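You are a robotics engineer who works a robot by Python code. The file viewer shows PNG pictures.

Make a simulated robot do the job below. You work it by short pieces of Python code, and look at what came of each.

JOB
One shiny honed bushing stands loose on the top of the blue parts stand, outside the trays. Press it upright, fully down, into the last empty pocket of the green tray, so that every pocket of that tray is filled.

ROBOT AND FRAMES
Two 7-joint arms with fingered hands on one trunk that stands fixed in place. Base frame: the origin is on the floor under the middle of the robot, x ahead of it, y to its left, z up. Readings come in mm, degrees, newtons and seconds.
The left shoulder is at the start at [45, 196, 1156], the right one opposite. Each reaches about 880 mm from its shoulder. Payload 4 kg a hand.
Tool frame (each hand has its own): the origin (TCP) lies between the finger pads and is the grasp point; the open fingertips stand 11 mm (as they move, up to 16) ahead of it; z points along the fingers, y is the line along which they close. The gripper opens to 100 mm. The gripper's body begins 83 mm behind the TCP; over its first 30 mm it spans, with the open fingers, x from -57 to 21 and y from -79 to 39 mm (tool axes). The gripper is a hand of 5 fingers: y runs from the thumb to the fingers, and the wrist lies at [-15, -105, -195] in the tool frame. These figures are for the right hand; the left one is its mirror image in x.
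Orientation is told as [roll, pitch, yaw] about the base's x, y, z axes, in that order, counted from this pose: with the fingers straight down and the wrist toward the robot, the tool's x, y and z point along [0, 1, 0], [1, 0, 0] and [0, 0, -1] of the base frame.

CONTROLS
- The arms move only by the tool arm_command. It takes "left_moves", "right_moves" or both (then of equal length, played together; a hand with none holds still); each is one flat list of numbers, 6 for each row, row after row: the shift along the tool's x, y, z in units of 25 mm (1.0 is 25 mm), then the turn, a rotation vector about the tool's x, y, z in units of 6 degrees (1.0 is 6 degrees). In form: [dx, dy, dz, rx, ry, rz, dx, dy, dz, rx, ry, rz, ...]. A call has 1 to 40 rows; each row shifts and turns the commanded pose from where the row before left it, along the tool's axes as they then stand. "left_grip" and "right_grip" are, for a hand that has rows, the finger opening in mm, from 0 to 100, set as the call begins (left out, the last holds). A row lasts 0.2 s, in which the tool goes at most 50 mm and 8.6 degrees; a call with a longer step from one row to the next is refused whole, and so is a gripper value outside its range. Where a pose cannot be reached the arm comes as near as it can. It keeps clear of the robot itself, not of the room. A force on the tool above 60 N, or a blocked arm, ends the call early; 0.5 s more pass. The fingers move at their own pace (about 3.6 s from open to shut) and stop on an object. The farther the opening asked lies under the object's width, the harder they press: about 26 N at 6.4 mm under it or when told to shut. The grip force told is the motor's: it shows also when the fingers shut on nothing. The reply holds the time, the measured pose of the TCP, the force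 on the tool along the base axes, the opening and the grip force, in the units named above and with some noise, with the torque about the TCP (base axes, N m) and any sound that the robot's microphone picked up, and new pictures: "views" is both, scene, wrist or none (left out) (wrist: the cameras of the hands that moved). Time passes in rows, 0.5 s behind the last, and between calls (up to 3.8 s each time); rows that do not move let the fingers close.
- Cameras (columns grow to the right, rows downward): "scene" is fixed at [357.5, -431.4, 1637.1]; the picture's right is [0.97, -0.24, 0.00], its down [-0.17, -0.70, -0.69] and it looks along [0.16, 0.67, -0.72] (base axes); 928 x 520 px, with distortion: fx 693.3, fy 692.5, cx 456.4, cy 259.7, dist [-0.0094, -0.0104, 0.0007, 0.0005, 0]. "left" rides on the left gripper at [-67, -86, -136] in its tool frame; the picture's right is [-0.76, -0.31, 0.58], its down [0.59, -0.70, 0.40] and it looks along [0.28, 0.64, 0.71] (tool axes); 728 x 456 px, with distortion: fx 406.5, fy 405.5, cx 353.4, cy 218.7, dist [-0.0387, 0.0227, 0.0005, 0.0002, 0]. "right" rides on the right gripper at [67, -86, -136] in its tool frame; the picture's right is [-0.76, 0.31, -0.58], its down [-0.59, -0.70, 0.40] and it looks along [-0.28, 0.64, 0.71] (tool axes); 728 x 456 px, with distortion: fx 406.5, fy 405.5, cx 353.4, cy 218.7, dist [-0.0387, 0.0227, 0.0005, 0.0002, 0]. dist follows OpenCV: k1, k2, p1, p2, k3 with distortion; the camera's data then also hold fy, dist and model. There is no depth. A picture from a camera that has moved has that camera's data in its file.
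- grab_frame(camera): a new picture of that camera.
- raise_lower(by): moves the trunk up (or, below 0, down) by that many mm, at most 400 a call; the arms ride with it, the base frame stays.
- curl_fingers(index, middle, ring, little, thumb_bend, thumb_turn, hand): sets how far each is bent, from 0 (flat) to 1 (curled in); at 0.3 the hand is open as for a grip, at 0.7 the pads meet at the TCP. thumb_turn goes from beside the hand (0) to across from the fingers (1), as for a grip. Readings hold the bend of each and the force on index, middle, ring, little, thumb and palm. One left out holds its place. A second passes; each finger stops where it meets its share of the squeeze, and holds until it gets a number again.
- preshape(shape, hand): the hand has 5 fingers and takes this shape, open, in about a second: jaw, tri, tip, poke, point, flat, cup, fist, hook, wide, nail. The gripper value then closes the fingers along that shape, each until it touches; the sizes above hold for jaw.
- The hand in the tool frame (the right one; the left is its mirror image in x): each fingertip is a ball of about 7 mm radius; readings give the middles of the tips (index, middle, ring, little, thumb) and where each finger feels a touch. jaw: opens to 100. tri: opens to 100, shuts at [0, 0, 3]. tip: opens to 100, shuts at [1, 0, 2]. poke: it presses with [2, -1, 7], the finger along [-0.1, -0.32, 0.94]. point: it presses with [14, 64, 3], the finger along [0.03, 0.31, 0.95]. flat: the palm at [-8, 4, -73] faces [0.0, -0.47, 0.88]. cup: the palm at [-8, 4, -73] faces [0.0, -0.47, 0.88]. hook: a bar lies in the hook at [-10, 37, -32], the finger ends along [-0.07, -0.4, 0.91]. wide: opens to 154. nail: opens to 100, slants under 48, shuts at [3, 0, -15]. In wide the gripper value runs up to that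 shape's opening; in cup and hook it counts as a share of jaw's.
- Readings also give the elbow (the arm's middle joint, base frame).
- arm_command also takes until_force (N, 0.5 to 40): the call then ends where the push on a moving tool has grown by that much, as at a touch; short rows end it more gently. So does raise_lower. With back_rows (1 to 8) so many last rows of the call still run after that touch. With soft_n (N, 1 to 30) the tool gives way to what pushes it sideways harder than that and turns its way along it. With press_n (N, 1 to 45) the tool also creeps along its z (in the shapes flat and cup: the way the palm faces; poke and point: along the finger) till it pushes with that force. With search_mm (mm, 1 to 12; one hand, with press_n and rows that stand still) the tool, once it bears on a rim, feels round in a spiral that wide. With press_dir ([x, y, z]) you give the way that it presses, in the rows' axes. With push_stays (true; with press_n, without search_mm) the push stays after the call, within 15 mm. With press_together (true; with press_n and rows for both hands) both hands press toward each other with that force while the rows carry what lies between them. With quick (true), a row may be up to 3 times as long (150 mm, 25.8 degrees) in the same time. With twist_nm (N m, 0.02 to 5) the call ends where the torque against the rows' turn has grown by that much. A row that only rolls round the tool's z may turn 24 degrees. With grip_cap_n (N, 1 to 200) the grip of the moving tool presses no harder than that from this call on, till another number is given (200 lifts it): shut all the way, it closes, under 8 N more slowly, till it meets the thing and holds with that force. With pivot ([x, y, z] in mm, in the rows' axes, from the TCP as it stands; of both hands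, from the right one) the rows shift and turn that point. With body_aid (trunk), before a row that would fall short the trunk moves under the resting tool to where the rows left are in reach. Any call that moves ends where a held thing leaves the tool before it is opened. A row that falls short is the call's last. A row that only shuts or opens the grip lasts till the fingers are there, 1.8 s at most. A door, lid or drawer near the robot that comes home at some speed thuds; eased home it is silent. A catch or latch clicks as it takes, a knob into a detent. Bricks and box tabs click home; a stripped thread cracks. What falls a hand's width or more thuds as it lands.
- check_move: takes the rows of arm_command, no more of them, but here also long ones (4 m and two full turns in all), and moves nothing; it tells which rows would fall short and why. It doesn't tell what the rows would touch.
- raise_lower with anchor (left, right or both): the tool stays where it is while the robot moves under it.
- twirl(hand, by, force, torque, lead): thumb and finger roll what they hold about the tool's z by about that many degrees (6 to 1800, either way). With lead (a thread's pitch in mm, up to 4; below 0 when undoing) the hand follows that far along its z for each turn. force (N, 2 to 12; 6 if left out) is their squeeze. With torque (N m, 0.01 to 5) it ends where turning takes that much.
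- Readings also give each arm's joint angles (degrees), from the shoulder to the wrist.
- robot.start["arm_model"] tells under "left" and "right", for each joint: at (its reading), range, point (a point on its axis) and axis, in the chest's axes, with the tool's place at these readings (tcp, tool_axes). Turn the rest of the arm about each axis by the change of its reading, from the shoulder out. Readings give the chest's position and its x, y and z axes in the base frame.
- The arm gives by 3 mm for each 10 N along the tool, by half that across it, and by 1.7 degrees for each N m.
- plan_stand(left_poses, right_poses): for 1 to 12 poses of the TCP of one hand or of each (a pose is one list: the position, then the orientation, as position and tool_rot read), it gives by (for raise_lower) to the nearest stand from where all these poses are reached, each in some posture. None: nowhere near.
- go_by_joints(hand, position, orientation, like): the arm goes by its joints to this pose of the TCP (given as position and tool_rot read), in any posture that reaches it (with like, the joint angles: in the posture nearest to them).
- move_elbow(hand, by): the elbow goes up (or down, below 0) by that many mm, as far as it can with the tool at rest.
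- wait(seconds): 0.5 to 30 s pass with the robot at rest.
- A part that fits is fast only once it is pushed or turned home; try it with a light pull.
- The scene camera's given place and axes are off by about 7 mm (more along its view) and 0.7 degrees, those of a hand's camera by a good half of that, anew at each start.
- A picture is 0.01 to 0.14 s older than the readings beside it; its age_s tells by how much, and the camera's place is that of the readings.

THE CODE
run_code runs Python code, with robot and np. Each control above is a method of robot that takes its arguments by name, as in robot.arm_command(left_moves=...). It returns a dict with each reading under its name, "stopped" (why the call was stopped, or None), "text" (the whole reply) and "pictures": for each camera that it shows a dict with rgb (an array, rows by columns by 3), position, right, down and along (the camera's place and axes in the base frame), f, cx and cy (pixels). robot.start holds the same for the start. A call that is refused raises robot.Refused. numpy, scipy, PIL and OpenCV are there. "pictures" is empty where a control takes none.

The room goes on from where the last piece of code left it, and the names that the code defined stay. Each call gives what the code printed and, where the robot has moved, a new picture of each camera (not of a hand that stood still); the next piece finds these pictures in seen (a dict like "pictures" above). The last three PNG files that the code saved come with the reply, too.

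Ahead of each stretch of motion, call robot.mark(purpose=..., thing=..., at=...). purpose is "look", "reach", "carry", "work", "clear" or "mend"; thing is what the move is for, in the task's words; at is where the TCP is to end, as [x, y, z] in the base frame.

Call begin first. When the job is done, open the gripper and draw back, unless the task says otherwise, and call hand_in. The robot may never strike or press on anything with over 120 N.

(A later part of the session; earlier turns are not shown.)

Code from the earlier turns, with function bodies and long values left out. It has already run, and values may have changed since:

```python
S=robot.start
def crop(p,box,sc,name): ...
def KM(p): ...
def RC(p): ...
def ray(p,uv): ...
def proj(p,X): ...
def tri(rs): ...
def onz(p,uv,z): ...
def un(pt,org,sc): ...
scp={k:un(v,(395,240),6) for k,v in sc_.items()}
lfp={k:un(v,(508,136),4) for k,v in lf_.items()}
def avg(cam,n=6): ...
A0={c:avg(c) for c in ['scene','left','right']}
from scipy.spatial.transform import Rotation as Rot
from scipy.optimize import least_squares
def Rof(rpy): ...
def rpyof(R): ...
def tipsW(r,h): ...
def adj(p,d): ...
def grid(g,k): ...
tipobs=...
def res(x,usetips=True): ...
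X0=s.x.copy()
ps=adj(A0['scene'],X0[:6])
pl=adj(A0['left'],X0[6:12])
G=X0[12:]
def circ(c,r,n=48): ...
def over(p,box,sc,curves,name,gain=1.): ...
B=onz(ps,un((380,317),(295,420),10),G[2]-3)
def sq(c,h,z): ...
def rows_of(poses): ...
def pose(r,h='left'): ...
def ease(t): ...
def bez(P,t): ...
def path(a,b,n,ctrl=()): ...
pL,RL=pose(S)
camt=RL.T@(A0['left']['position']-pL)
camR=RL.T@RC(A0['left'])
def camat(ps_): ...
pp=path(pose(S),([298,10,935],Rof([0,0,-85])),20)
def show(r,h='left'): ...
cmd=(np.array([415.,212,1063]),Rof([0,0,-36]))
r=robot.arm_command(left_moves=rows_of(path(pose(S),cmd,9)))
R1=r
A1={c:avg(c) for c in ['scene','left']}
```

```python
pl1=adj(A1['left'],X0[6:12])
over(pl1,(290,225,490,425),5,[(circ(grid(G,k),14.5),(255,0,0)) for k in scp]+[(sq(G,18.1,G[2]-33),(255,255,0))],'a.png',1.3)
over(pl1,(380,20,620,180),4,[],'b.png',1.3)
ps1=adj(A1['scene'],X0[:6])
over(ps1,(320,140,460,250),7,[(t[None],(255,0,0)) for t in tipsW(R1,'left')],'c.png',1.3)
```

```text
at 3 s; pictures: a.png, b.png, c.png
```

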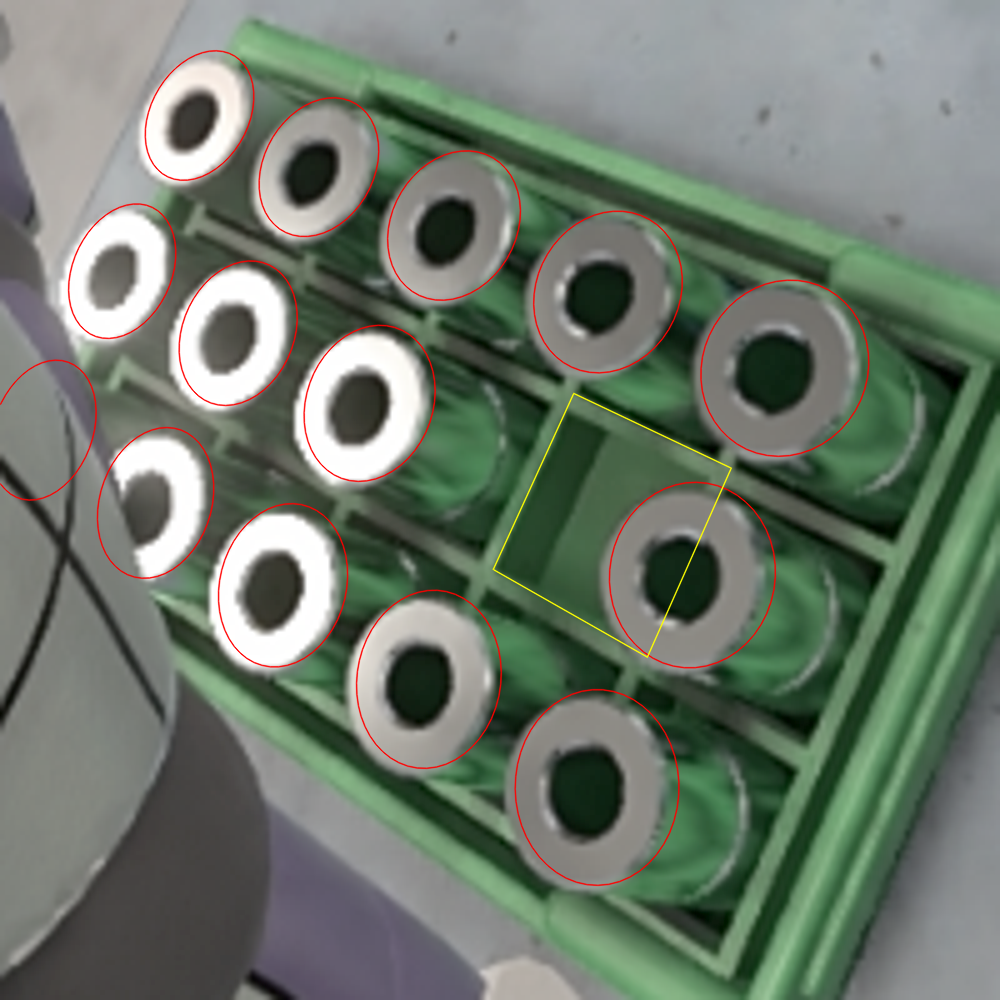

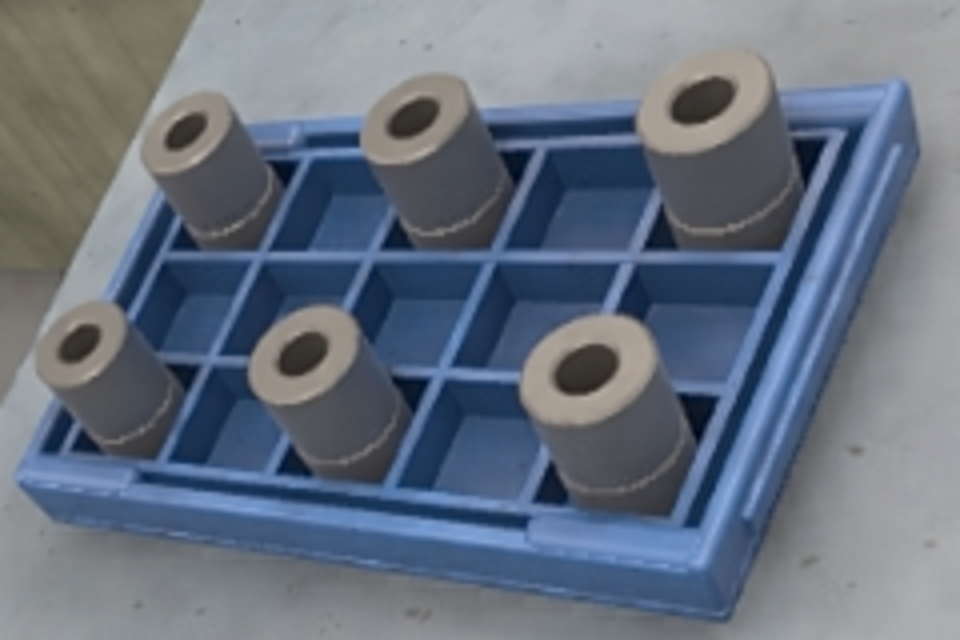

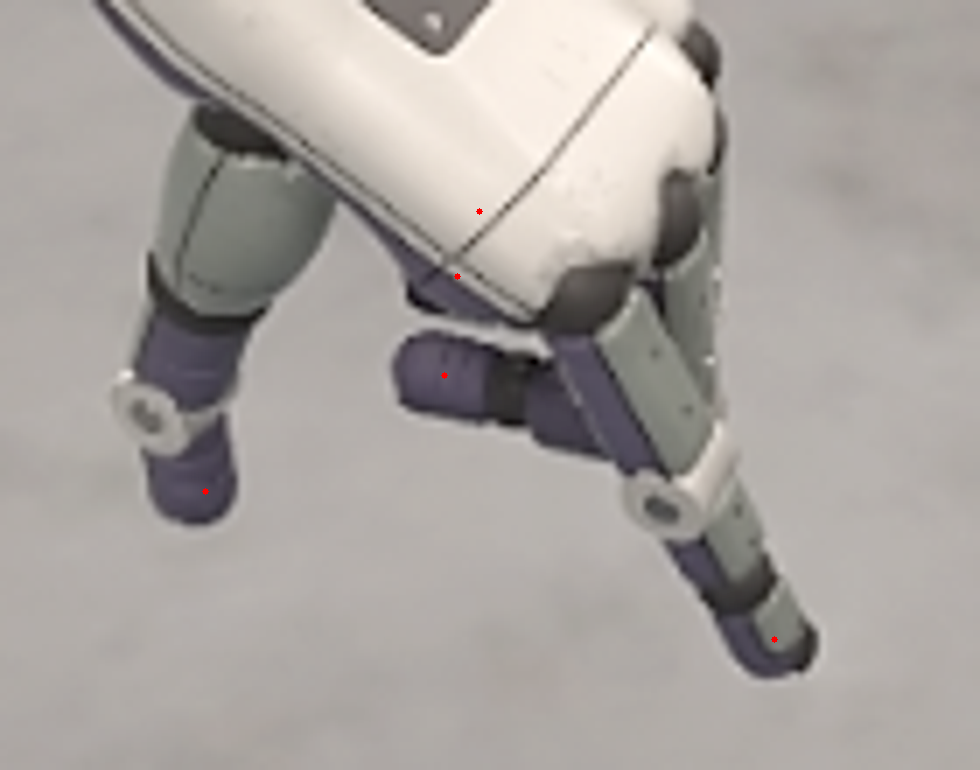

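```python
l1={(2,4):(194,121),(2,3):(313,173),(2,2):(446,231),(2,1):(599,296),(2,0):(772,372),(1,4):(115,276),(1,3):(230,339),(1,2):(360,405),(1,0):(681,579),(0,2):(273,591),(0,1):(419,684),(0,0):(587,793)}
l1p={k:un(v,(290,225),5) for k,v in l1.items()}
LV=[(A0['left'],lfp),(A1['left'],l1p)]
TO=tipobs[:2]+[(tipsW(R1,'left')[4],un((193,481),(320,140),7)),(tipsW(R1,'left')[0],un((770,632),(320,140),7)),(tipsW(R1,'left')[1],un((436,373),(320,140),7))]
def res2(x):
    ps=adj(A0['scene'],x[0:6]);g=x[12:18]
    r=[x[0:3]/[4,4,7],x[3:6]/.45,x[6:9]/[2.5,2.5,4],x[9:12]/.27,[(g[4]-g[5])/.1]]
    for k in scp: r.append((proj(ps,grid(g,k))[0]-scp[k])/.4)
    for i,(p,ob) in enumerate(LV):
        d=x[18+6*i:24+6*i]; r+= [d[:3]/.3,d[3:]/.06]
        q=adj(p,x[6:12]+d)
        for k in ob: r.append((proj(q,grid(g,k))[0]-ob[k])/.5)
    for X,uv in TO: r.append((proj(ps,X)[0]-uv)/1.0)
    return np.concatenate(r)
s=least_squares(res2,np.r_[X0,np.zeros(12)]); print(s.x,s.cost); print(np.sqrt(np.diag(np.linalg.inv(s.jac.T@s.jac))))
X1=s.x.copy(); G=X1[12:18]; ps=adj(A0['scene'],X1[:6])
buv=un((380,317),(295,420),10)
B=onz(ps,buv,G[2]-3); print(B)
```

```text
[ -4.59  -0.7   -1.5    0.6   -0.58  -0.29   2.42  -1.32   5.38  -0.17
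  -0.03   0.01 502.6  219.   891.49  -0.19  36.23  36.16  -0.01   0.05
   0.04  -0.03  -0.01   0.01   0.05  -0.06  -0.01   0.02   0.01  -0.01] 18.49375236846244
[3.01 3.03 3.66 0.2  0.2  0.19 1.21 1.74 1.47 0.19 0.16 0.17 1.06 1.36
 1.61 0.2  0.14 0.14 0.3  0.29 0.3  0.06 0.06 0.06 0.3  0.29 0.3  0.06
 0.06 0.06]
[300.2    9.74 888.49]
at 3 s; pictures: none, as the robot has not moved
```

```python
robot.mark(purpose="reach",thing="loose honed bushing",at=[300,10,879])
new=(np.array([301.,9,922]),Rof([0,0,-85]))
rows=rows_of(path(cmd,new,11,ctrl=[[325,50,985]]))
c=robot.check_move(left_moves=rows); print(c['text'])
if 'every row is in reach' in c['text']:
    r=robot.arm_command(left_moves=rows,left_grip=52); cmd=new; show(r)
    R2=r; A2={c:avg(c) for c in ['scene','left']}
    pl2=adj(A2['left'],X1[6:12]); ps2=adj(A2['scene'],X1[:6])
    cv=[(circ(B,14.5),(255,0,0)),(circ(B-[0,0,47],14.5),(255,255,0))]+[(t[None],(0,255,0)) for t in tipsW(r,'left')]
    over(pl2,(290,200,490,400),5,cv,'a.png',1.3)
    over(ps2,(260,350,400,500),6,cv,'b.png',1.3)
```

```text
left hand would fall short: row 6 (row 6: joint 4 at its end (1 is at the shoulder); short by 30.0 mm and 5.0 degrees; another posture of the arm reaches the last pose; with body_aid the robot looks for a place from which the rows are in reach)
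left fingertips at the last pose, as now bent (base frame): [[305.0, -47.0, 923.0], [308.0, 21.0, 955.0], [324.0, 27.0, 964.0], [334.0, 27.0, 971.0], [296.0, 66.0, 920.0]]
at 3 s; pictures: scene
```

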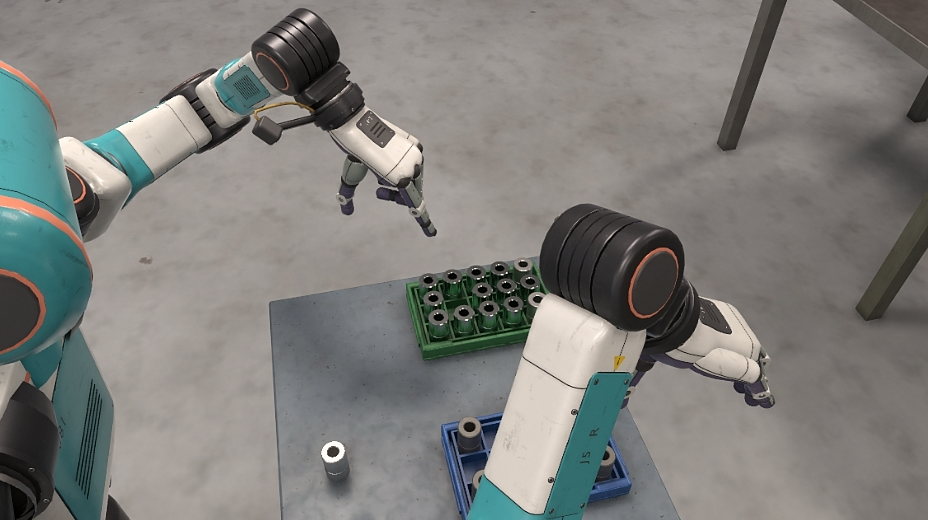

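```python
for yaw in [-85,-92,-100]:
  for ctrl in [[],[[370,80,985]]]:
    new=(np.array([301.,9,922]),Rof([0,0,yaw]))
    pp=path(cmd,new,12,ctrl=ctrl)+[([300,10,900],new[1]),([297,10,876],new[1]),([297,10,920],new[1])]
    print(yaw,ctrl,robot.check_move(left_moves=rows_of(pp))['text'].split('\n')[0])
```

```text
-85 [] every row is in reach
-85 [[370, 80, 985]] every row is in reach
-92 [] every row is in reach
-92 [[370, 80, 985]] every row is in reach
-100 [] every row is in reach
-100 [[370, 80, 985]] every row is in reach
at 3 s; pictures: scene
```

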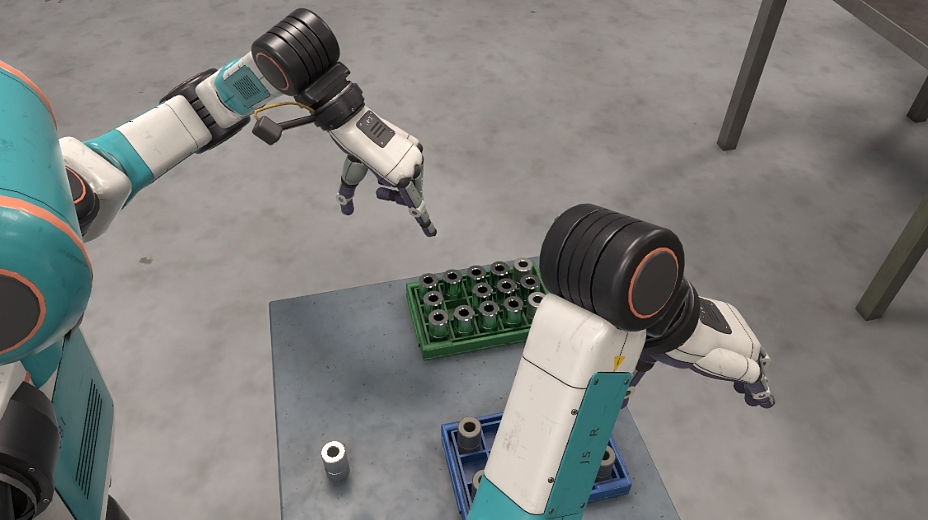

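```python
robot.mark(purpose="reach",thing="loose honed bushing",at=[300,10,879])
new=(np.array([301.,9,922]),Rof([0,0,-92]))
rows=rows_of(path(cmd,new,12,ctrl=[[360,80,985]]))
c=robot.check_move(left_moves=rows); print(c['text'])
if 'every row is in reach' in c['text']:
    r=robot.arm_command(left_moves=rows,left_grip=52); cmd=new; show(r)
    R2=r; A2={c:avg(c) for c in ['scene','left']}
    pl2=adj(A2['left'],X1[6:12]); ps2=adj(A2['scene'],X1[:6])
    cv=[(circ(B,14.5),(255,0,0)),(circ(B-[0,0,47],14.5),(255,255,0))]+[(t[None],(0,255,0)) for t in tipsW(r,'left')]
    over(pl2,(290,200,490,400),5,cv,'a.png',1.3)
    over(ps2,(260,350,400,500),6,cv,'b.png',1.3)
```

```text
every row is in reach
left fingertips at the last pose, as now bent (base frame): [[298.0, -47.0, 923.0], [310.0, 20.0, 955.0], [326.0, 24.0, 964.0], [336.0, 23.0, 971.0], [303.0, 66.0, 920.0]]
t 5.9 stopped None
  left_position [302.7, 8.8, 922.9]
  left_tool_rot [-0.1, 0.2, -91.7]
  left_ft_force [0.4, -0.8, -0.4]
  left_ft_torque [0.0, 0.0, 0.02]
  left_opening 52.0
  left_grip_force 0.1
  left_shape tip
  left_bend [0.49, 0.91, 0.94, 0.96, 0.49, 1.0]
  left_finger forces [0.0, 0.0, 0.0, 0.1, 0.1, 0.1]
  left_fingertips [[0.0, 33.5, 4.2], [8.4, -11.8, -31.4], [22.6, -16.6, -41.2], [33.1, -15.8, -49.1], [0.1, -33.5, 3.0]]
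  left_joint angles [48.2, 36.6, -48.5, 138.9, 75.7, -85.2, -7.3]
  left_elbow [258.4, 380.4, 961.9]
at 6 s; pictures: scene, left, a.png, b.png
```

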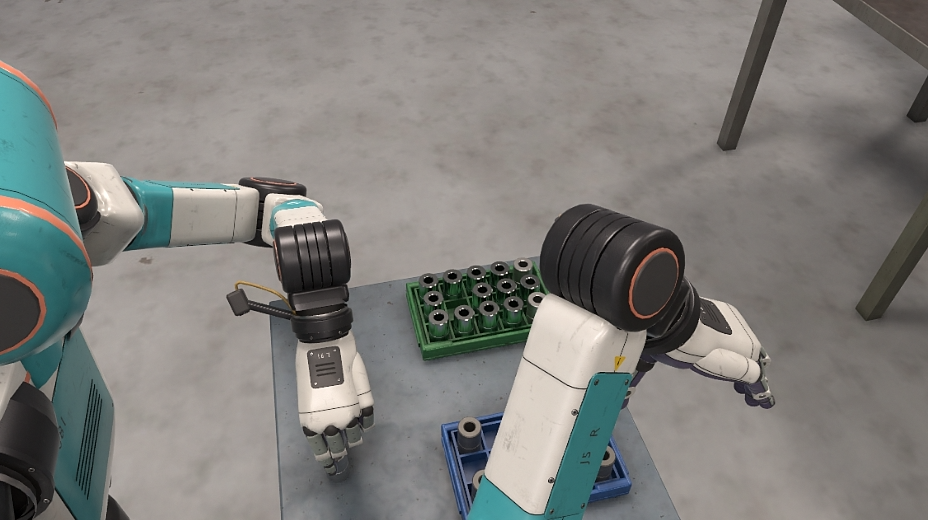

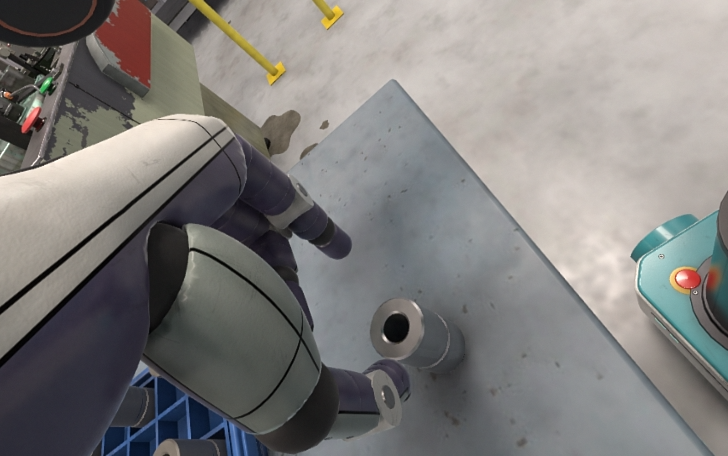

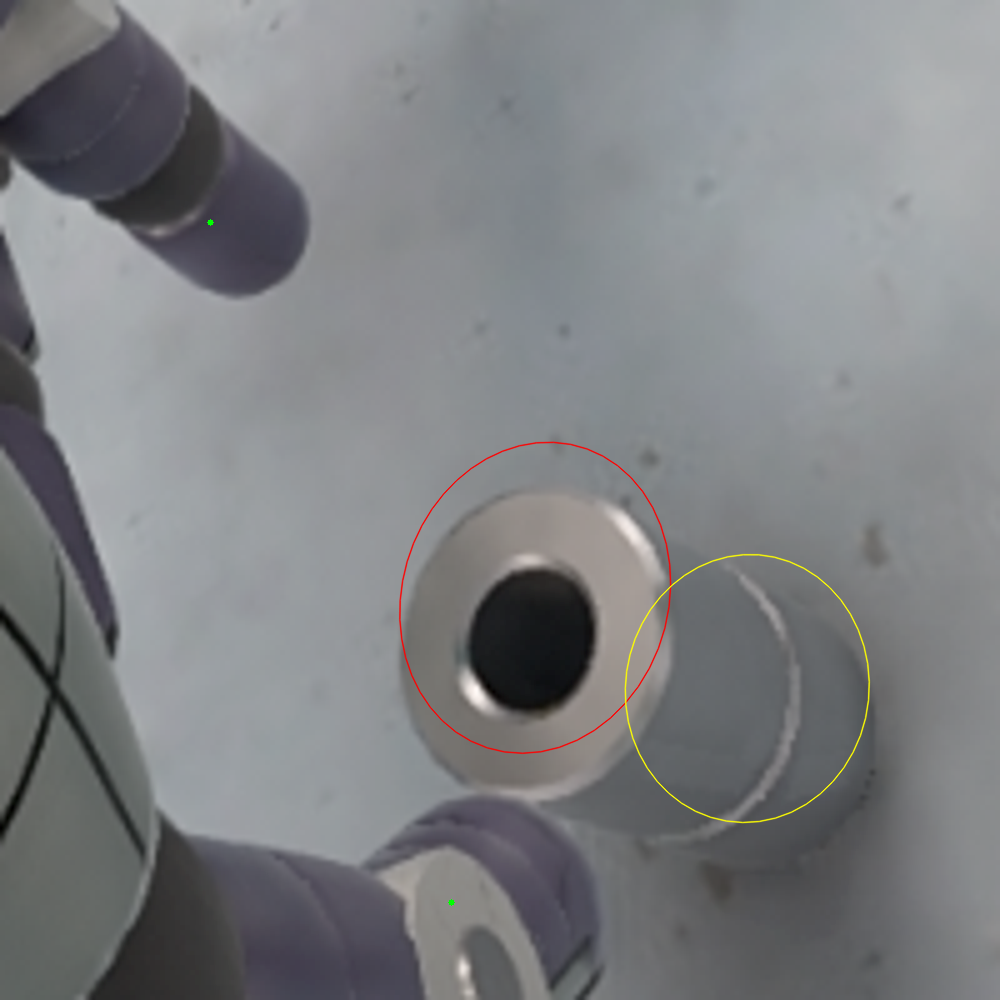

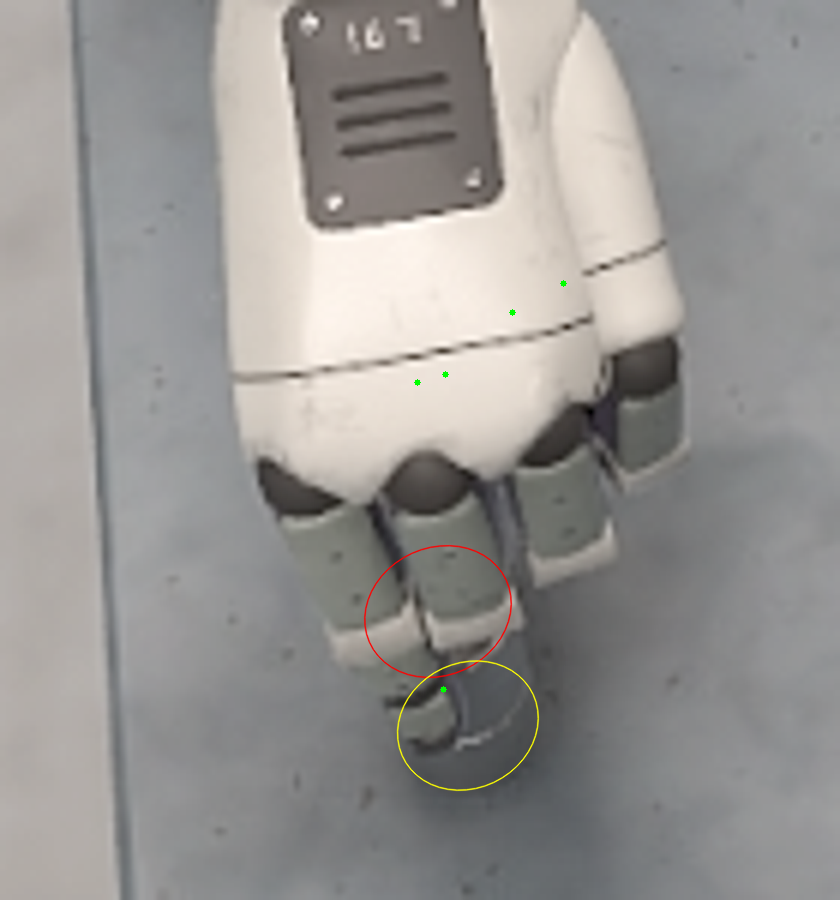

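```python
g=robot.grab_frame(camera='left'); print(g.keys()); print(g['text'])
for rr,A in [(S,A0),(R1,A1),(R2,A2)]:
    p,R=pose(rr); print(R.T@(A['left']['position']-p), np.degrees(Rot.from_matrix(camR.T@R.T@RC(A['left'])).as_rotvec()))
print(A2['left']['position'],g['pictures']['left']['position'],seen['left']['position'])
def sph(p,X,r):
    d=X-p['position'];d/=np.linalg.norm(d);a=np.cross(d,[0,0,1.]);a/=np.linalg.norm(a);b=np.cross(d,a)
    t=np.linspace(0,2*np.pi,49); return X+r*(np.outer(np.cos(t),a)+np.outer(np.sin(t),b))
over(A2['left'],(270,200,470,450),4.5,[(sph(A2['left'],t,7),(0,255,0)) for t in tipsW(R2,'left')],'a.png',1.5)
over(A1['left'],(260,140,360,240),8,[(sph(A1['left'],t,7),(0,255,0)) for t in tipsW(R1,'left')],'b.png',1.5)
over(A0['left'],(230,140,360,270),7,[(sph(A0['left'],t,7),(0,255,0)) for t in tipsW(S,'left')],'c.png',1.5)
```

```text
dict_keys(['stopped', 'text', 'taken', 'pictures'])
taken
[ -67.15  -85.14 -137.05] [-0.  0. -0.]
[ -67.44  -85.93 -135.63] [-0.05 -0.07  0.14]
[ -68.12  -86.6  -135.28] [ 0.09 -0.09  0.07]
[ 237.4   96.9 1058.6] [ 237.4   96.9 1058.6] [ 237.4   96.9 1058.6]
at 6 s; pictures: a.png, b.png, c.png
```

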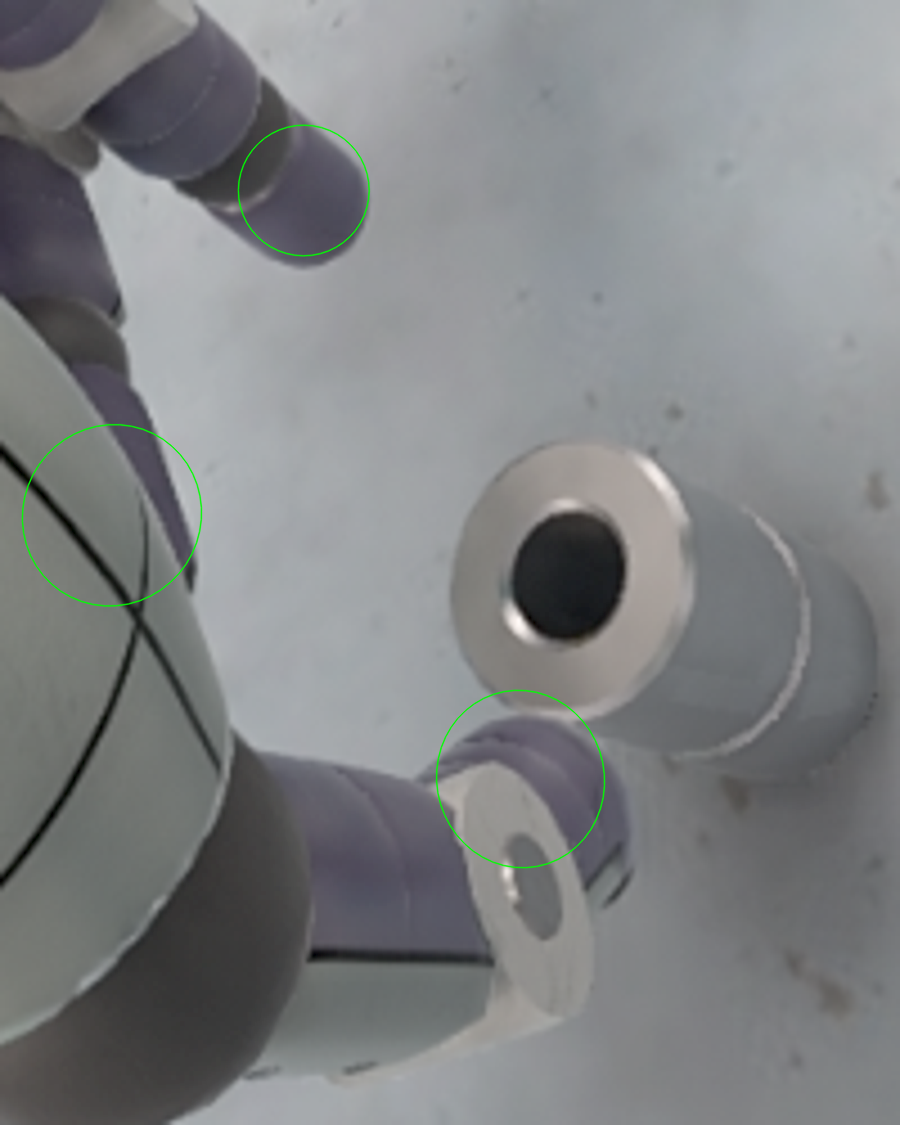

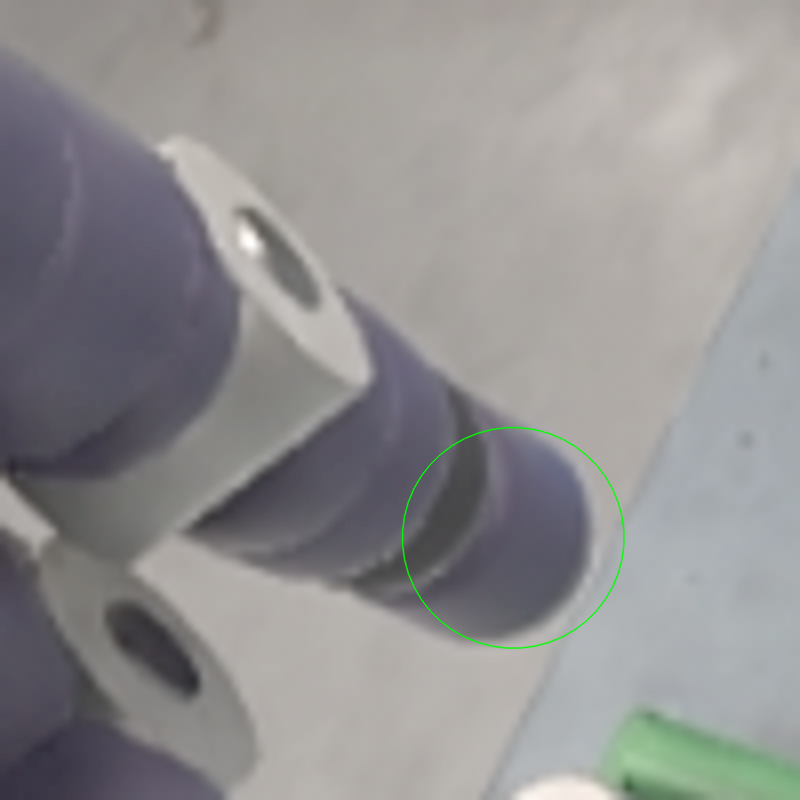

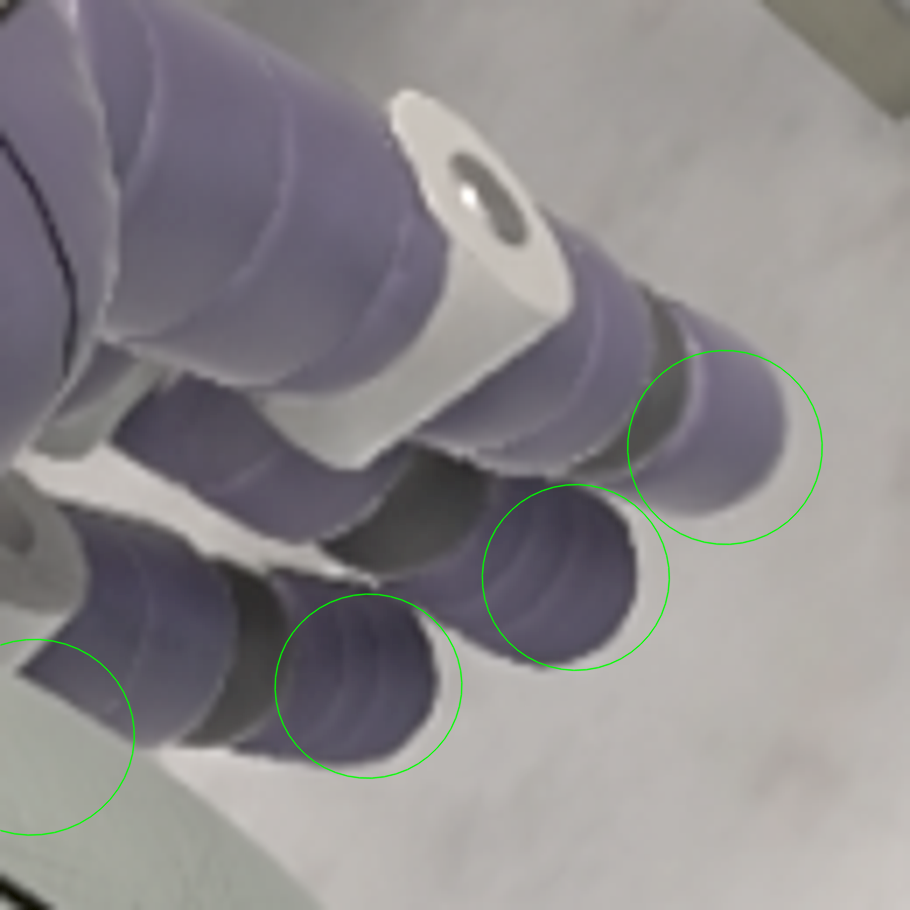

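```python
camt=np.array([-67.4,-86,-136.])
CT=dict(A0['left']); CT['position']=camt; CT['right'],CT['down'],CT['along']=camR.T
HT=[(np.array(R2['left_fingertips'][0]),un((303,201),(270,200),4.5)),(np.array(R2['left_fingertips'][4]),un((536,808),(270,200),4.5)),
    (np.array(R1['left_fingertips'][0]),un((482,531),(260,140),8)),
    (np.array(S['left_fingertips'][0]),un((690,420),(230,140),7)),(np.array(S['left_fingertips'][1]),un((545,572),(230,140),7)),(np.array(S['left_fingertips'][2]),un((346,675),(230,140),7))]
b2uv=un((535,640),(290,200),5)
def res3(x):
    ps=adj(A0['scene'],x[0:6]);g=x[12:18];b=x[18:21]
    r=[x[0:3]/[4,4,7],x[3:6]/.45,x[6:9]/[2.5,2.5,4],x[9:12]/.27,[(g[4]-g[5])/.1],[(g[2]-b[2]-3.5)/2]]
    for k in scp: r.append((proj(ps,grid(g,k))[0]-scp[k])/.4)
    for i,(p,ob) in enumerate(LV):
        d=x[21+6*i:27+6*i]; r+= [d[:3]/.6,d[3:]/.1]
        q=adj(p,x[6:12]+d)
        for k in ob: r.append((proj(q,b if k=='b' else grid(g,k))[0]-ob[k])/.5)
    r.append((proj(ps,b)[0]-buv)/.3)
    for X,uv in TO: r.append((proj(ps,X)[0]-uv)/1.2)
    q=adj(CT,x[6:12])
    for X,uv in HT: r.append((proj(q,X)[0]-uv)/1.5)
    return np.concatenate(r)
LV=[(A0['left'],lfp),(A1['left'],l1p),(A2['left'],{'b':b2uv})]
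s=least_squares(res3,np.r_[X1[:18],B,np.zeros(18)]); print(s.x,s.cost); print(np.sqrt(np.diag(np.linalg.inv(s.jac.T@s.jac))))
print(s.fun[-24:])
X2=s.x.copy();G=X2[12:18];B=X2[18:21]
pl2=adj(A2['left'],X2[6:12]+X2[33:39])
cv=[(circ(B,14),(255,0,0)),(circ(B,7.5),(255,0,0)),(circ(B-[0,0,47],14.7),(255,255,0)),(circ(B-[0,0,28],14.7),(0,255,255))]
over(pl2,(355,280,485,390),8,cv,'a.png',1.3)
```

```text
[ -4.45  -0.42   5.52   0.73  -0.58  -0.45   0.7   -1.05   6.48  -0.29
  -0.05  -0.09 503.3  220.76 892.65  -0.01  36.07  36.01 302.91  12.82
 888.42   0.19  -0.09   0.24  -0.04   0.01  -0.02   0.03   0.1   -0.13
  -0.01  -0.01  -0.01   0.28  -0.43   0.09   0.04   0.03  -0.01] 25.830574762900426
[2.96 2.97 2.8  0.19 0.19 0.16 0.59 0.68 0.96 0.18 0.16 0.16 0.97 0.82
 1.42 0.18 0.14 0.15 0.75 0.95 1.56 0.56 0.55 0.56 0.09 0.09 0.09 0.51
 0.55 0.55 0.09 0.08 0.09 0.57 0.57 0.6  0.1  0.1  0.1 ]
[ 0.38 -0.33 -0.52 -0.53 -0.37 -0.33 -0.1   1.16 -0.53  1.32 -0.33  0.16
  0.08 -1.05 -1.2   0.45  1.25  0.61  0.69  1.08 -0.03 -0.65 -1.39  0.17]
at 6 s; pictures: a.png
```

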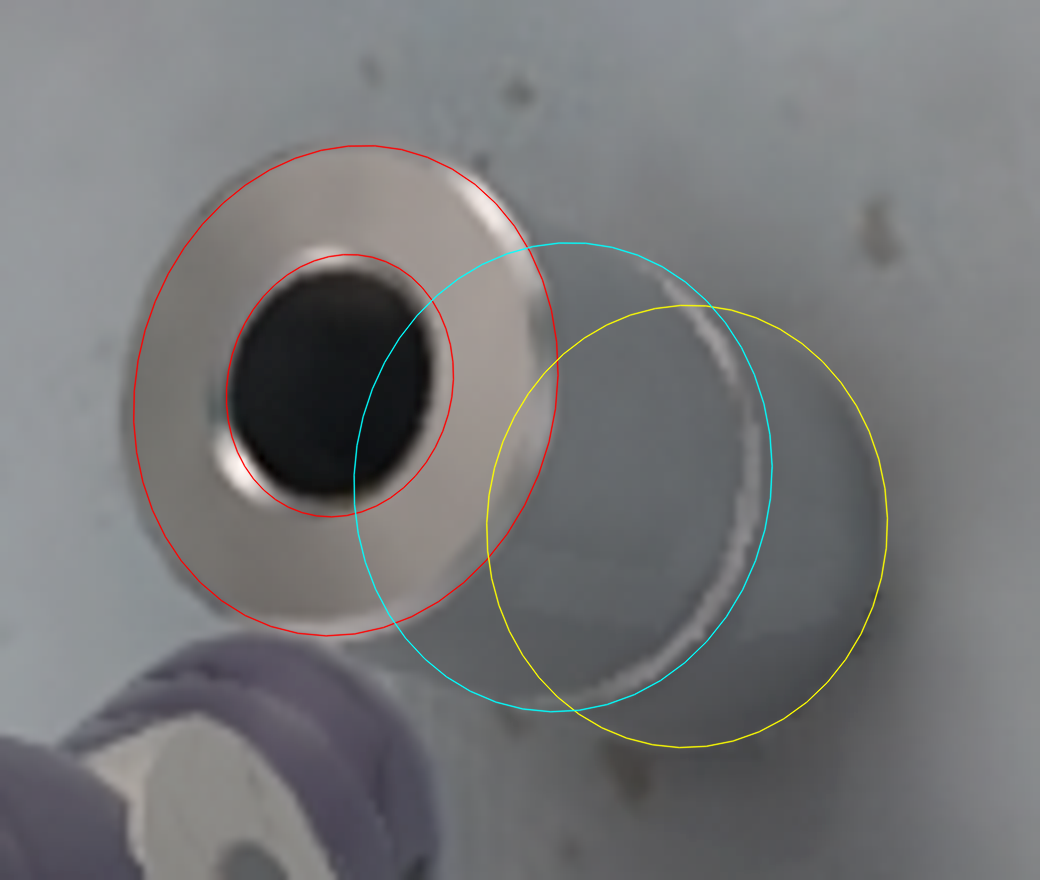

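```python
robot.mark(purpose="reach",thing="loose honed bushing",at=[303,13,881])
def tcpcam(p):
    R=RC(p)@camR.T; return p['position']-R@camt,R
new=(cmd[0]+[1.2,3.6,-41.2],cmd[1])
r=robot.arm_command(left_moves=rows_of(path(cmd,new,6,ctrl=[cmd[0]+[1.2,3.6,-18]])),left_grip=40); cmd=new; show(r)
R3=r; A3={c:avg(c) for c in ['left']}
t=tcpcam(A3['left']); print(t[0],rpyof(t[1]),cmd[0])
pl3=adj(A3['left'],X2[6:12])
cv=[(circ(B,14),(255,0,0)),(circ(B,7.5),(255,0,0)),(circ(B-[0,0,47],14.3),(255,255,0))]+[(sph(pl3,x,7),(0,255,0)) for x in tipsW(r,'left')[[0,4]]]
over(pl3,(290,220,470,400),5.5,cv,'a.png',1.3)
```

```text
t 7.5 stopped None
  left_position [303.0, 10.7, 881.0]
  left_tool_rot [-0.3, 0.2, -91.6]
  left_ft_force [-0.1, -0.1, 0.2]
  left_ft_torque [0.05, 0.01, 0.04]
  left_opening 40.9
  left_grip_force 0.1
  left_shape tip
  left_bend [0.53, 0.91, 0.94, 0.96, 0.54, 1.0]
  left_finger forces [0.0, 0.1, 0.1, 0.1, 0.0, 0.1]
  left_fingertips [[0.2, 26.9, 4.1], [8.4, -11.8, -31.4], [23.2, -17.2, -41.2], [33.3, -14.7, -49.3], [1.0, -27.7, 3.3]]
  left_joint angles [42.8, 38.8, -51.1, 137.3, 70.7, -81.0, -12.3]
  left_elbow [232.1, 392.2, 946.5]
[301.71  11.32 880.13] [ -0.24  -0.01 -91.72] [302.2  12.6 880.8]
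at 8 s; pictures: scene, left, a.png
```

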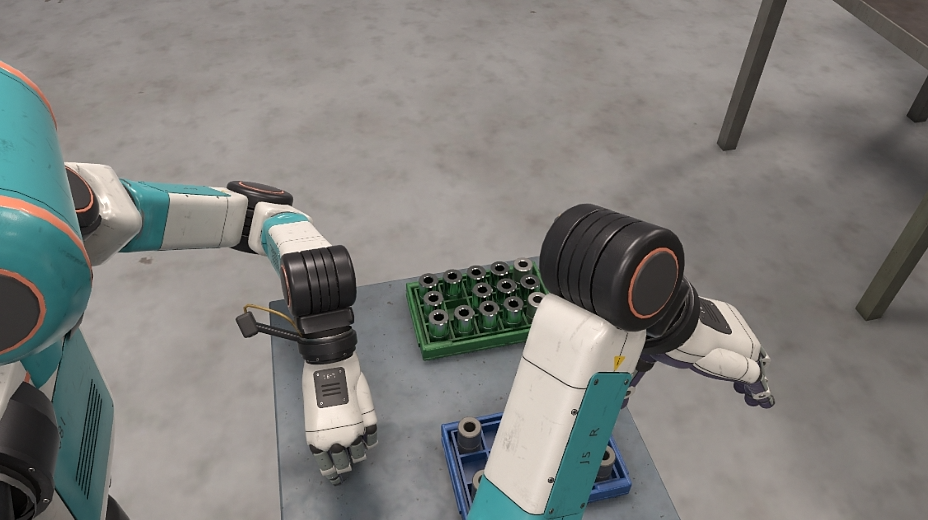

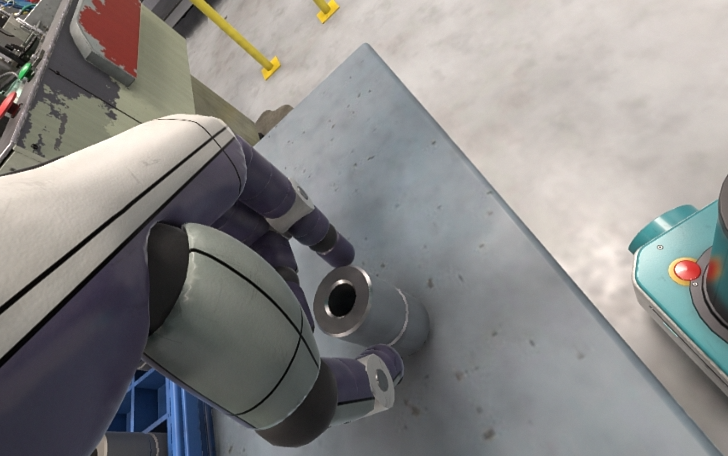

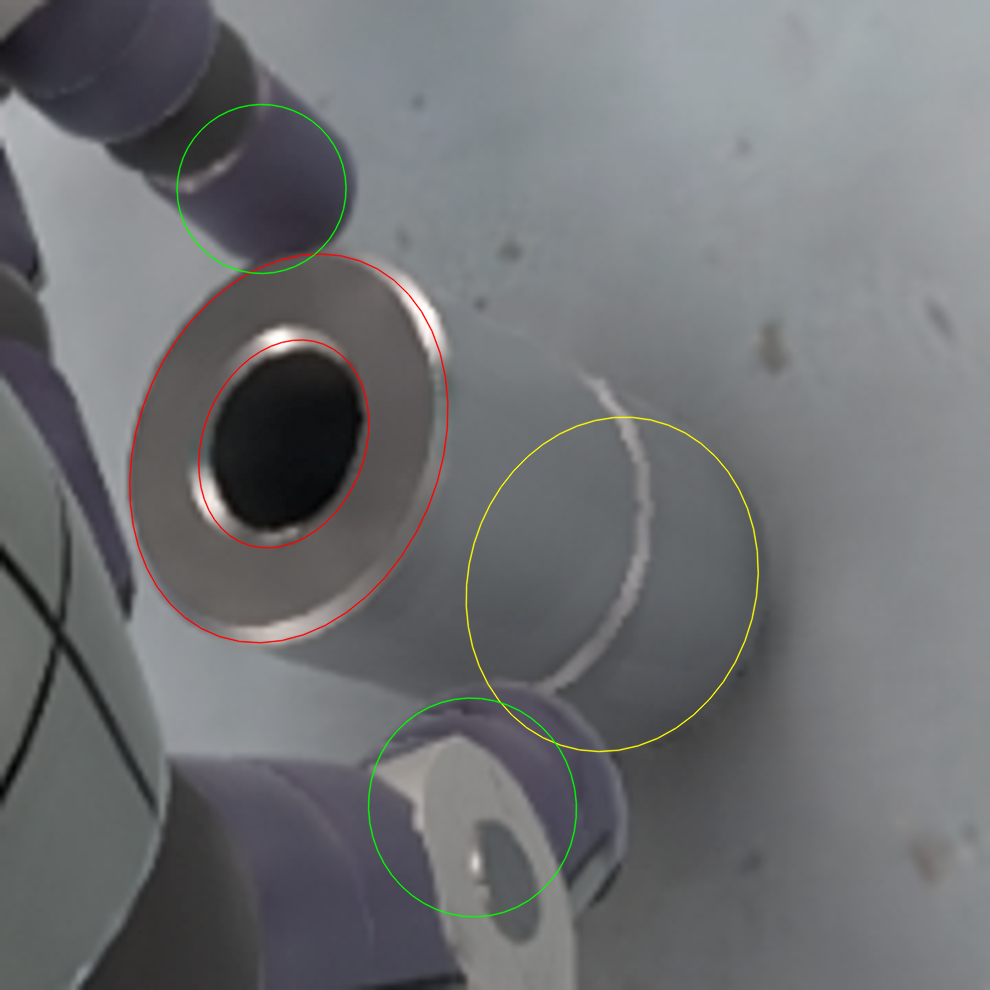

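```python
new=(cmd[0]+[0.4,1.3,0],cmd[1])
r=robot.arm_command(left_moves=rows_of([cmd]+[new]*5),left_grip=20,grip_cap_n=20); cmd=new; show(r)
R4=r; A4={c:avg(c) for c in ['left']}
t=tcpcam(A4['left']); print(t[0],rpyof(t[1]),cmd[0])
pl4=adj(A4['left'],X2[6:12])
cv=[(circ(B,14),(255,0,0)),(circ(B,7.5),(255,0,0)),(circ(B-[0,0,48],14.3),(255,255,0))]
over(pl4,(290,220,470,400),5.5,cv,'a.png',1.3)
print(r['text'])
```

```text
t 9.1 stopped None
  left_position [303.7, 12.4, 882.5]
  left_tool_rot [-0.3, 0.1, -91.6]
  left_ft_force [-0.6, -1.3, -0.1]
  left_mean force [-0.25, -0.01, 0.1]
  left_ft_torque [-0.06, -0.02, 0.01]
  left_opening 23.5
  left_grip_force 18.3
  left_shape tip
  left_bend [0.61, 0.96, 0.98, 1.0, 0.59, 1.0]
  left_finger forces [17.7, 0.0, 0.0, 0.1, 17.6, 0.0]
  left_fingertips [[-1.1, 16.9, 3.7], [7.8, -15.7, -39.3], [22.9, -19.0, -48.2], [31.3, -17.9, -57.3], [0.5, -19.8, 1.8]]
  left_touch [[-1.2, 13.8, 4.4], None, None, None, [-0.8, -14.9, 2.5]]
  left_joint angles [42.8, 39.1, -50.9, 137.2, 70.9, -80.9, -12.5]
  left_elbow [232.8, 396.9, 945.3]
[303.43  12.82 881.33] [ -0.1    0.04 -91.54] [302.6  13.9 880.8]
t: 9.1
left_position: [303.7, 12.4, 882.5]
left_tool_rot: [-0.3, 0.1, -91.6]
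left_ft_force: [-0.6, -1.3, -0.1]
left_mean force: [-0.25, -0.01, 0.1]
left_ft_torque: [-0.06, -0.02, 0.01]
left_opening: 23.5
left_grip_force: 18.3
left_shape: tip
left_bend: [0.61, 0.96, 0.98, 1.0, 0.59, 1.0]
left_finger forces: [17.7, 0.0, 0.0, 0.1, 17.6, 0.0]
left_fingertips: [[-1.1, 16.9, 3.7], [7.8, -15.7, -39.3], [22.9, -19.0, -48.2], [31.3, -17.9, -57.3], [0.5, -19.8, 1.8]]
left_touch: [[-1.2, 13.8, 4.4], -, -, -, [-0.8, -14.9, 2.5]]
left_joint angles: [42.8, 39.1, -50.9, 137.2, 70.9, -80.9, -12.5]
left_elbow: [232.8, 396.9, 945.3]
right_position: [628.8, -121.4, 1110.2]
right_tool_rot: [0.1, 0.0, 0.1]
right_ft_force: [-0.1, 0.3, 0.9]
right_mean force: [-0.14, 0.25, 0.08]
right_ft_torque: [0.02, -0.06, 0.01]
right_opening: 99.8
right_grip_force: 0.1
right_shape: jaw
right_bend: [0.3, 0.3, 0.3, 0.3, 0.3, 0.98]
right_finger forces: [0.0, 0.0, 0.1, 0.0, 0.1, 0.0]
right_fingertips: [[6.1, 54.7, 0.0], [-11.1, 56.5, 4.0], [-27.8, 57.5, 0.2], [-43.4, 52.7, -21.1], [-0.3, -58.1, 3.3]]
right_joint angles: [74.8, 16.5, -29.5, 91.3, 31.0, -112.1, 31.0]
right_elbow: [366.6, -280.4, 1066.0]
left joints allow a turn about the tool's z of: [200.0, -20.0]
trunk travel left (down, up): [-355.0, 392.0]
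chest position: [25.9, -0.7, 1158.0]
chest axes: [[0.9965, -0.0007, -0.0837], [0.0007, 1.0, -0.0001], [0.0837, 0.0, 0.9965]]
at 9 s; pictures: scene, left, a.png
```

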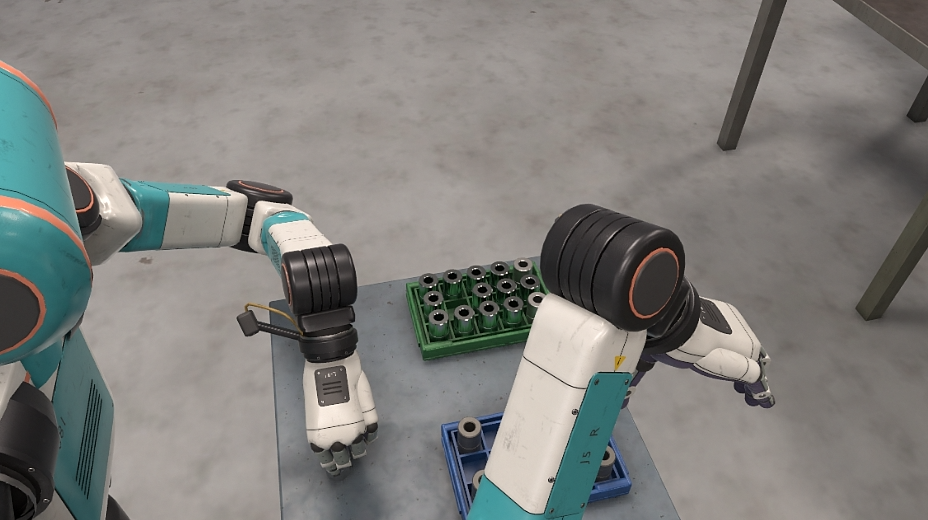

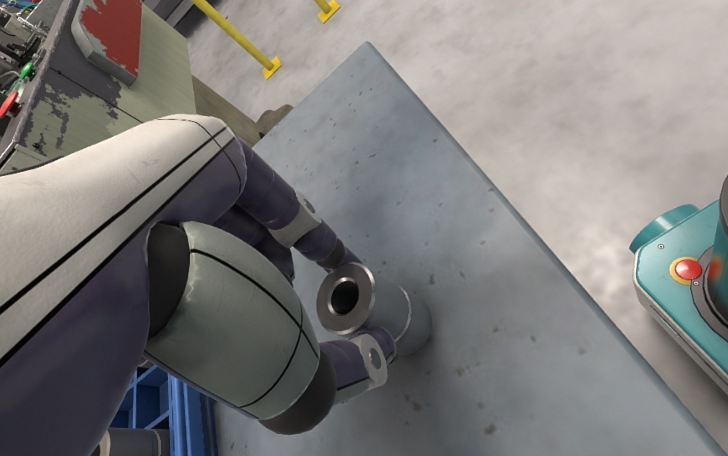

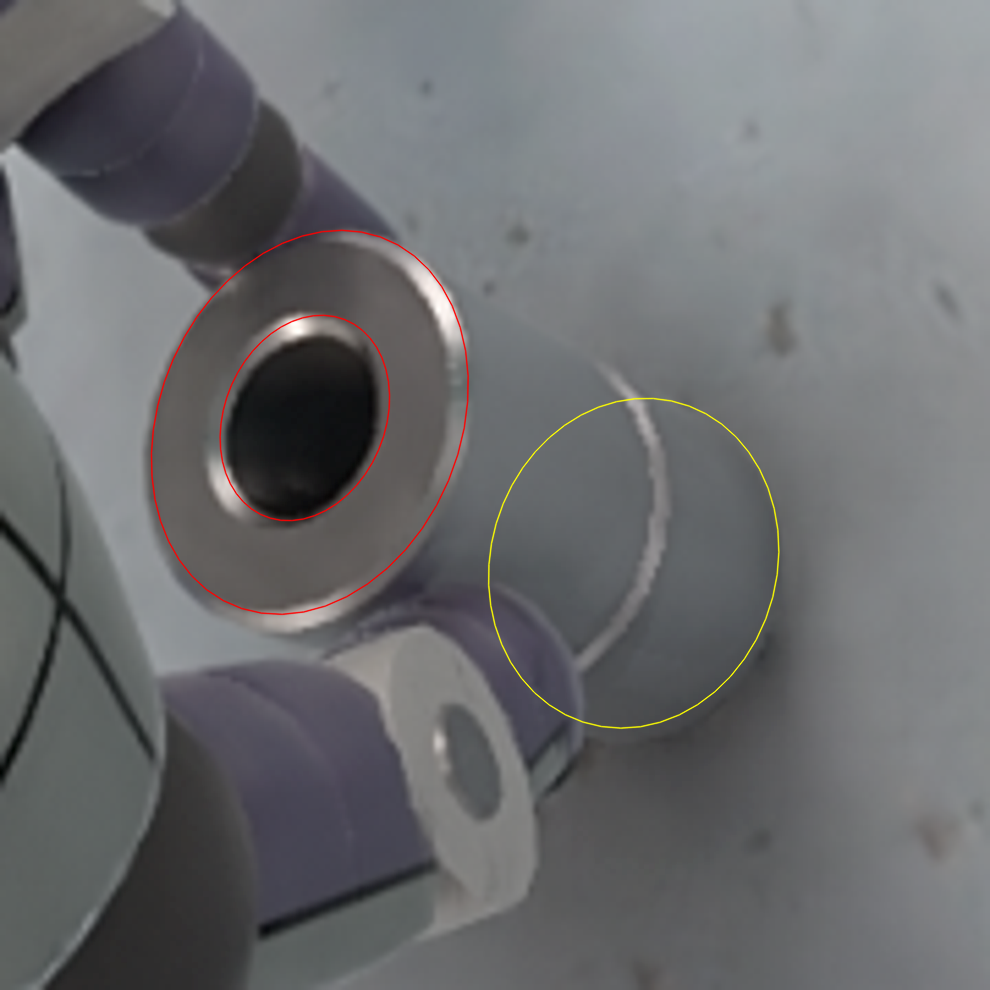

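```python
new=(np.array([503.,221,950]),Rof([0,0,-45]))
pp=path(cmd,new,18,ctrl=[cmd[0]+[0,0,60],[400,90,975]])
for p,R in pp: print(p,rpyof(R)[2].round())
c=robot.check_move(left_moves=rows_of(pp+[([503,221,880],new[1])])); print(c['text'])
if 'every row is in reach' in c['text']:
    robot.mark(purpose="carry",thing="honed bushing to the empty pocket of the green tray",at=[503,221,885])
    r=robot.arm_command(left_moves=rows_of(pp)); cmd=new; show(r)
    R5=r; A5={c:avg(c) for c in ['left','scene']}
    t=tcpcam(A5['left']); print(t[0],rpyof(t[1]),cmd[0])
    pl5=adj(A5['left'],X2[6:12]); ps5=adj(A5['scene'],X2[:6])
    cv=[(circ(grid(G,k),14),(255,0,0)) for k in scp]+[(sq(G,18,G[2]-33),(255,255,0))]
    over(pl5,(290,200,550,456),4,cv,'a.png',1.3)
    over(ps5,(390,190,550,350),6,cv,'b.png',1.3)
```

```text
[302.6  13.9 880.8] -92.0
[302.62  13.91 882.16] -92.0
[302.86  14.11 886.16] -91.0
[303.88  14.92 892.5 ] -89.0
[306.45  16.99 900.74] -87.0
[311.4   21.06 910.29] -84.0
[319.43  27.84 920.44] -80.0
[330.96  37.86 930.45] -77.0
[346.01  51.38 939.6 ] -73.0
[364.17  68.32 947.27] -69.0
[384.67  88.23 953.03] -64.0
[406.43 110.29 956.64] -60.0
[428.23 133.37 958.17] -57.0
[448.87 156.18 957.92] -53.0
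[467.23 177.32 956.4 ] -50.0
[482.4  195.42 954.24] -48.0
[493.7 209.3 952.1] -46.0
[500.65 218.02 950.56] -45.0
[503. 221. 950.] -45.0
every row is in reach
left fingertips at the last pose, as now bent (base frame): [[514.0, 207.0, 877.0], [497.0, 237.0, 921.0], [506.0, 250.0, 929.0], [512.0, 255.0, 938.0], [489.0, 234.0, 879.0]]
t 11.7 stopped stopped in row 11 (left hand): the held thing left the tool; the commanded pose is now the measured one
  left_position [390.8, 93.6, 955.2]
  left_tool_rot [0.0, 0.0, -63.1]
  left_ft_force [-0.3, 0.3, 0.3]
  left_ft_torque [0.0, 0.03, 0.01]
  left_opening 18.3
  left_grip_force 0.1
  left_shape tip
  left_bend [0.6, 0.92, 0.95, 0.97, 0.64, 1.0]
  left_finger forces [0.0, 0.0, 0.0, 0.1, 0.0, 0.1]
  left_fingertips [[0.4, 17.5, 4.3], [9.0, -12.1, -33.0], [23.1, -16.8, -43.1], [33.2, -15.9, -51.4], [-0.1, -17.0, 2.9]]
  left_joint angles [47.6, 47.8, -35.9, 134.3, 74.1, -83.8, 4.4]
  left_elbow [227.5, 439.3, 994.9]
[392.46  92.42 954.57] [  0.04  -0.08 -63.25] [503. 221. 950.]
at 12 s; pictures: scene, left, a.png, b.png
```

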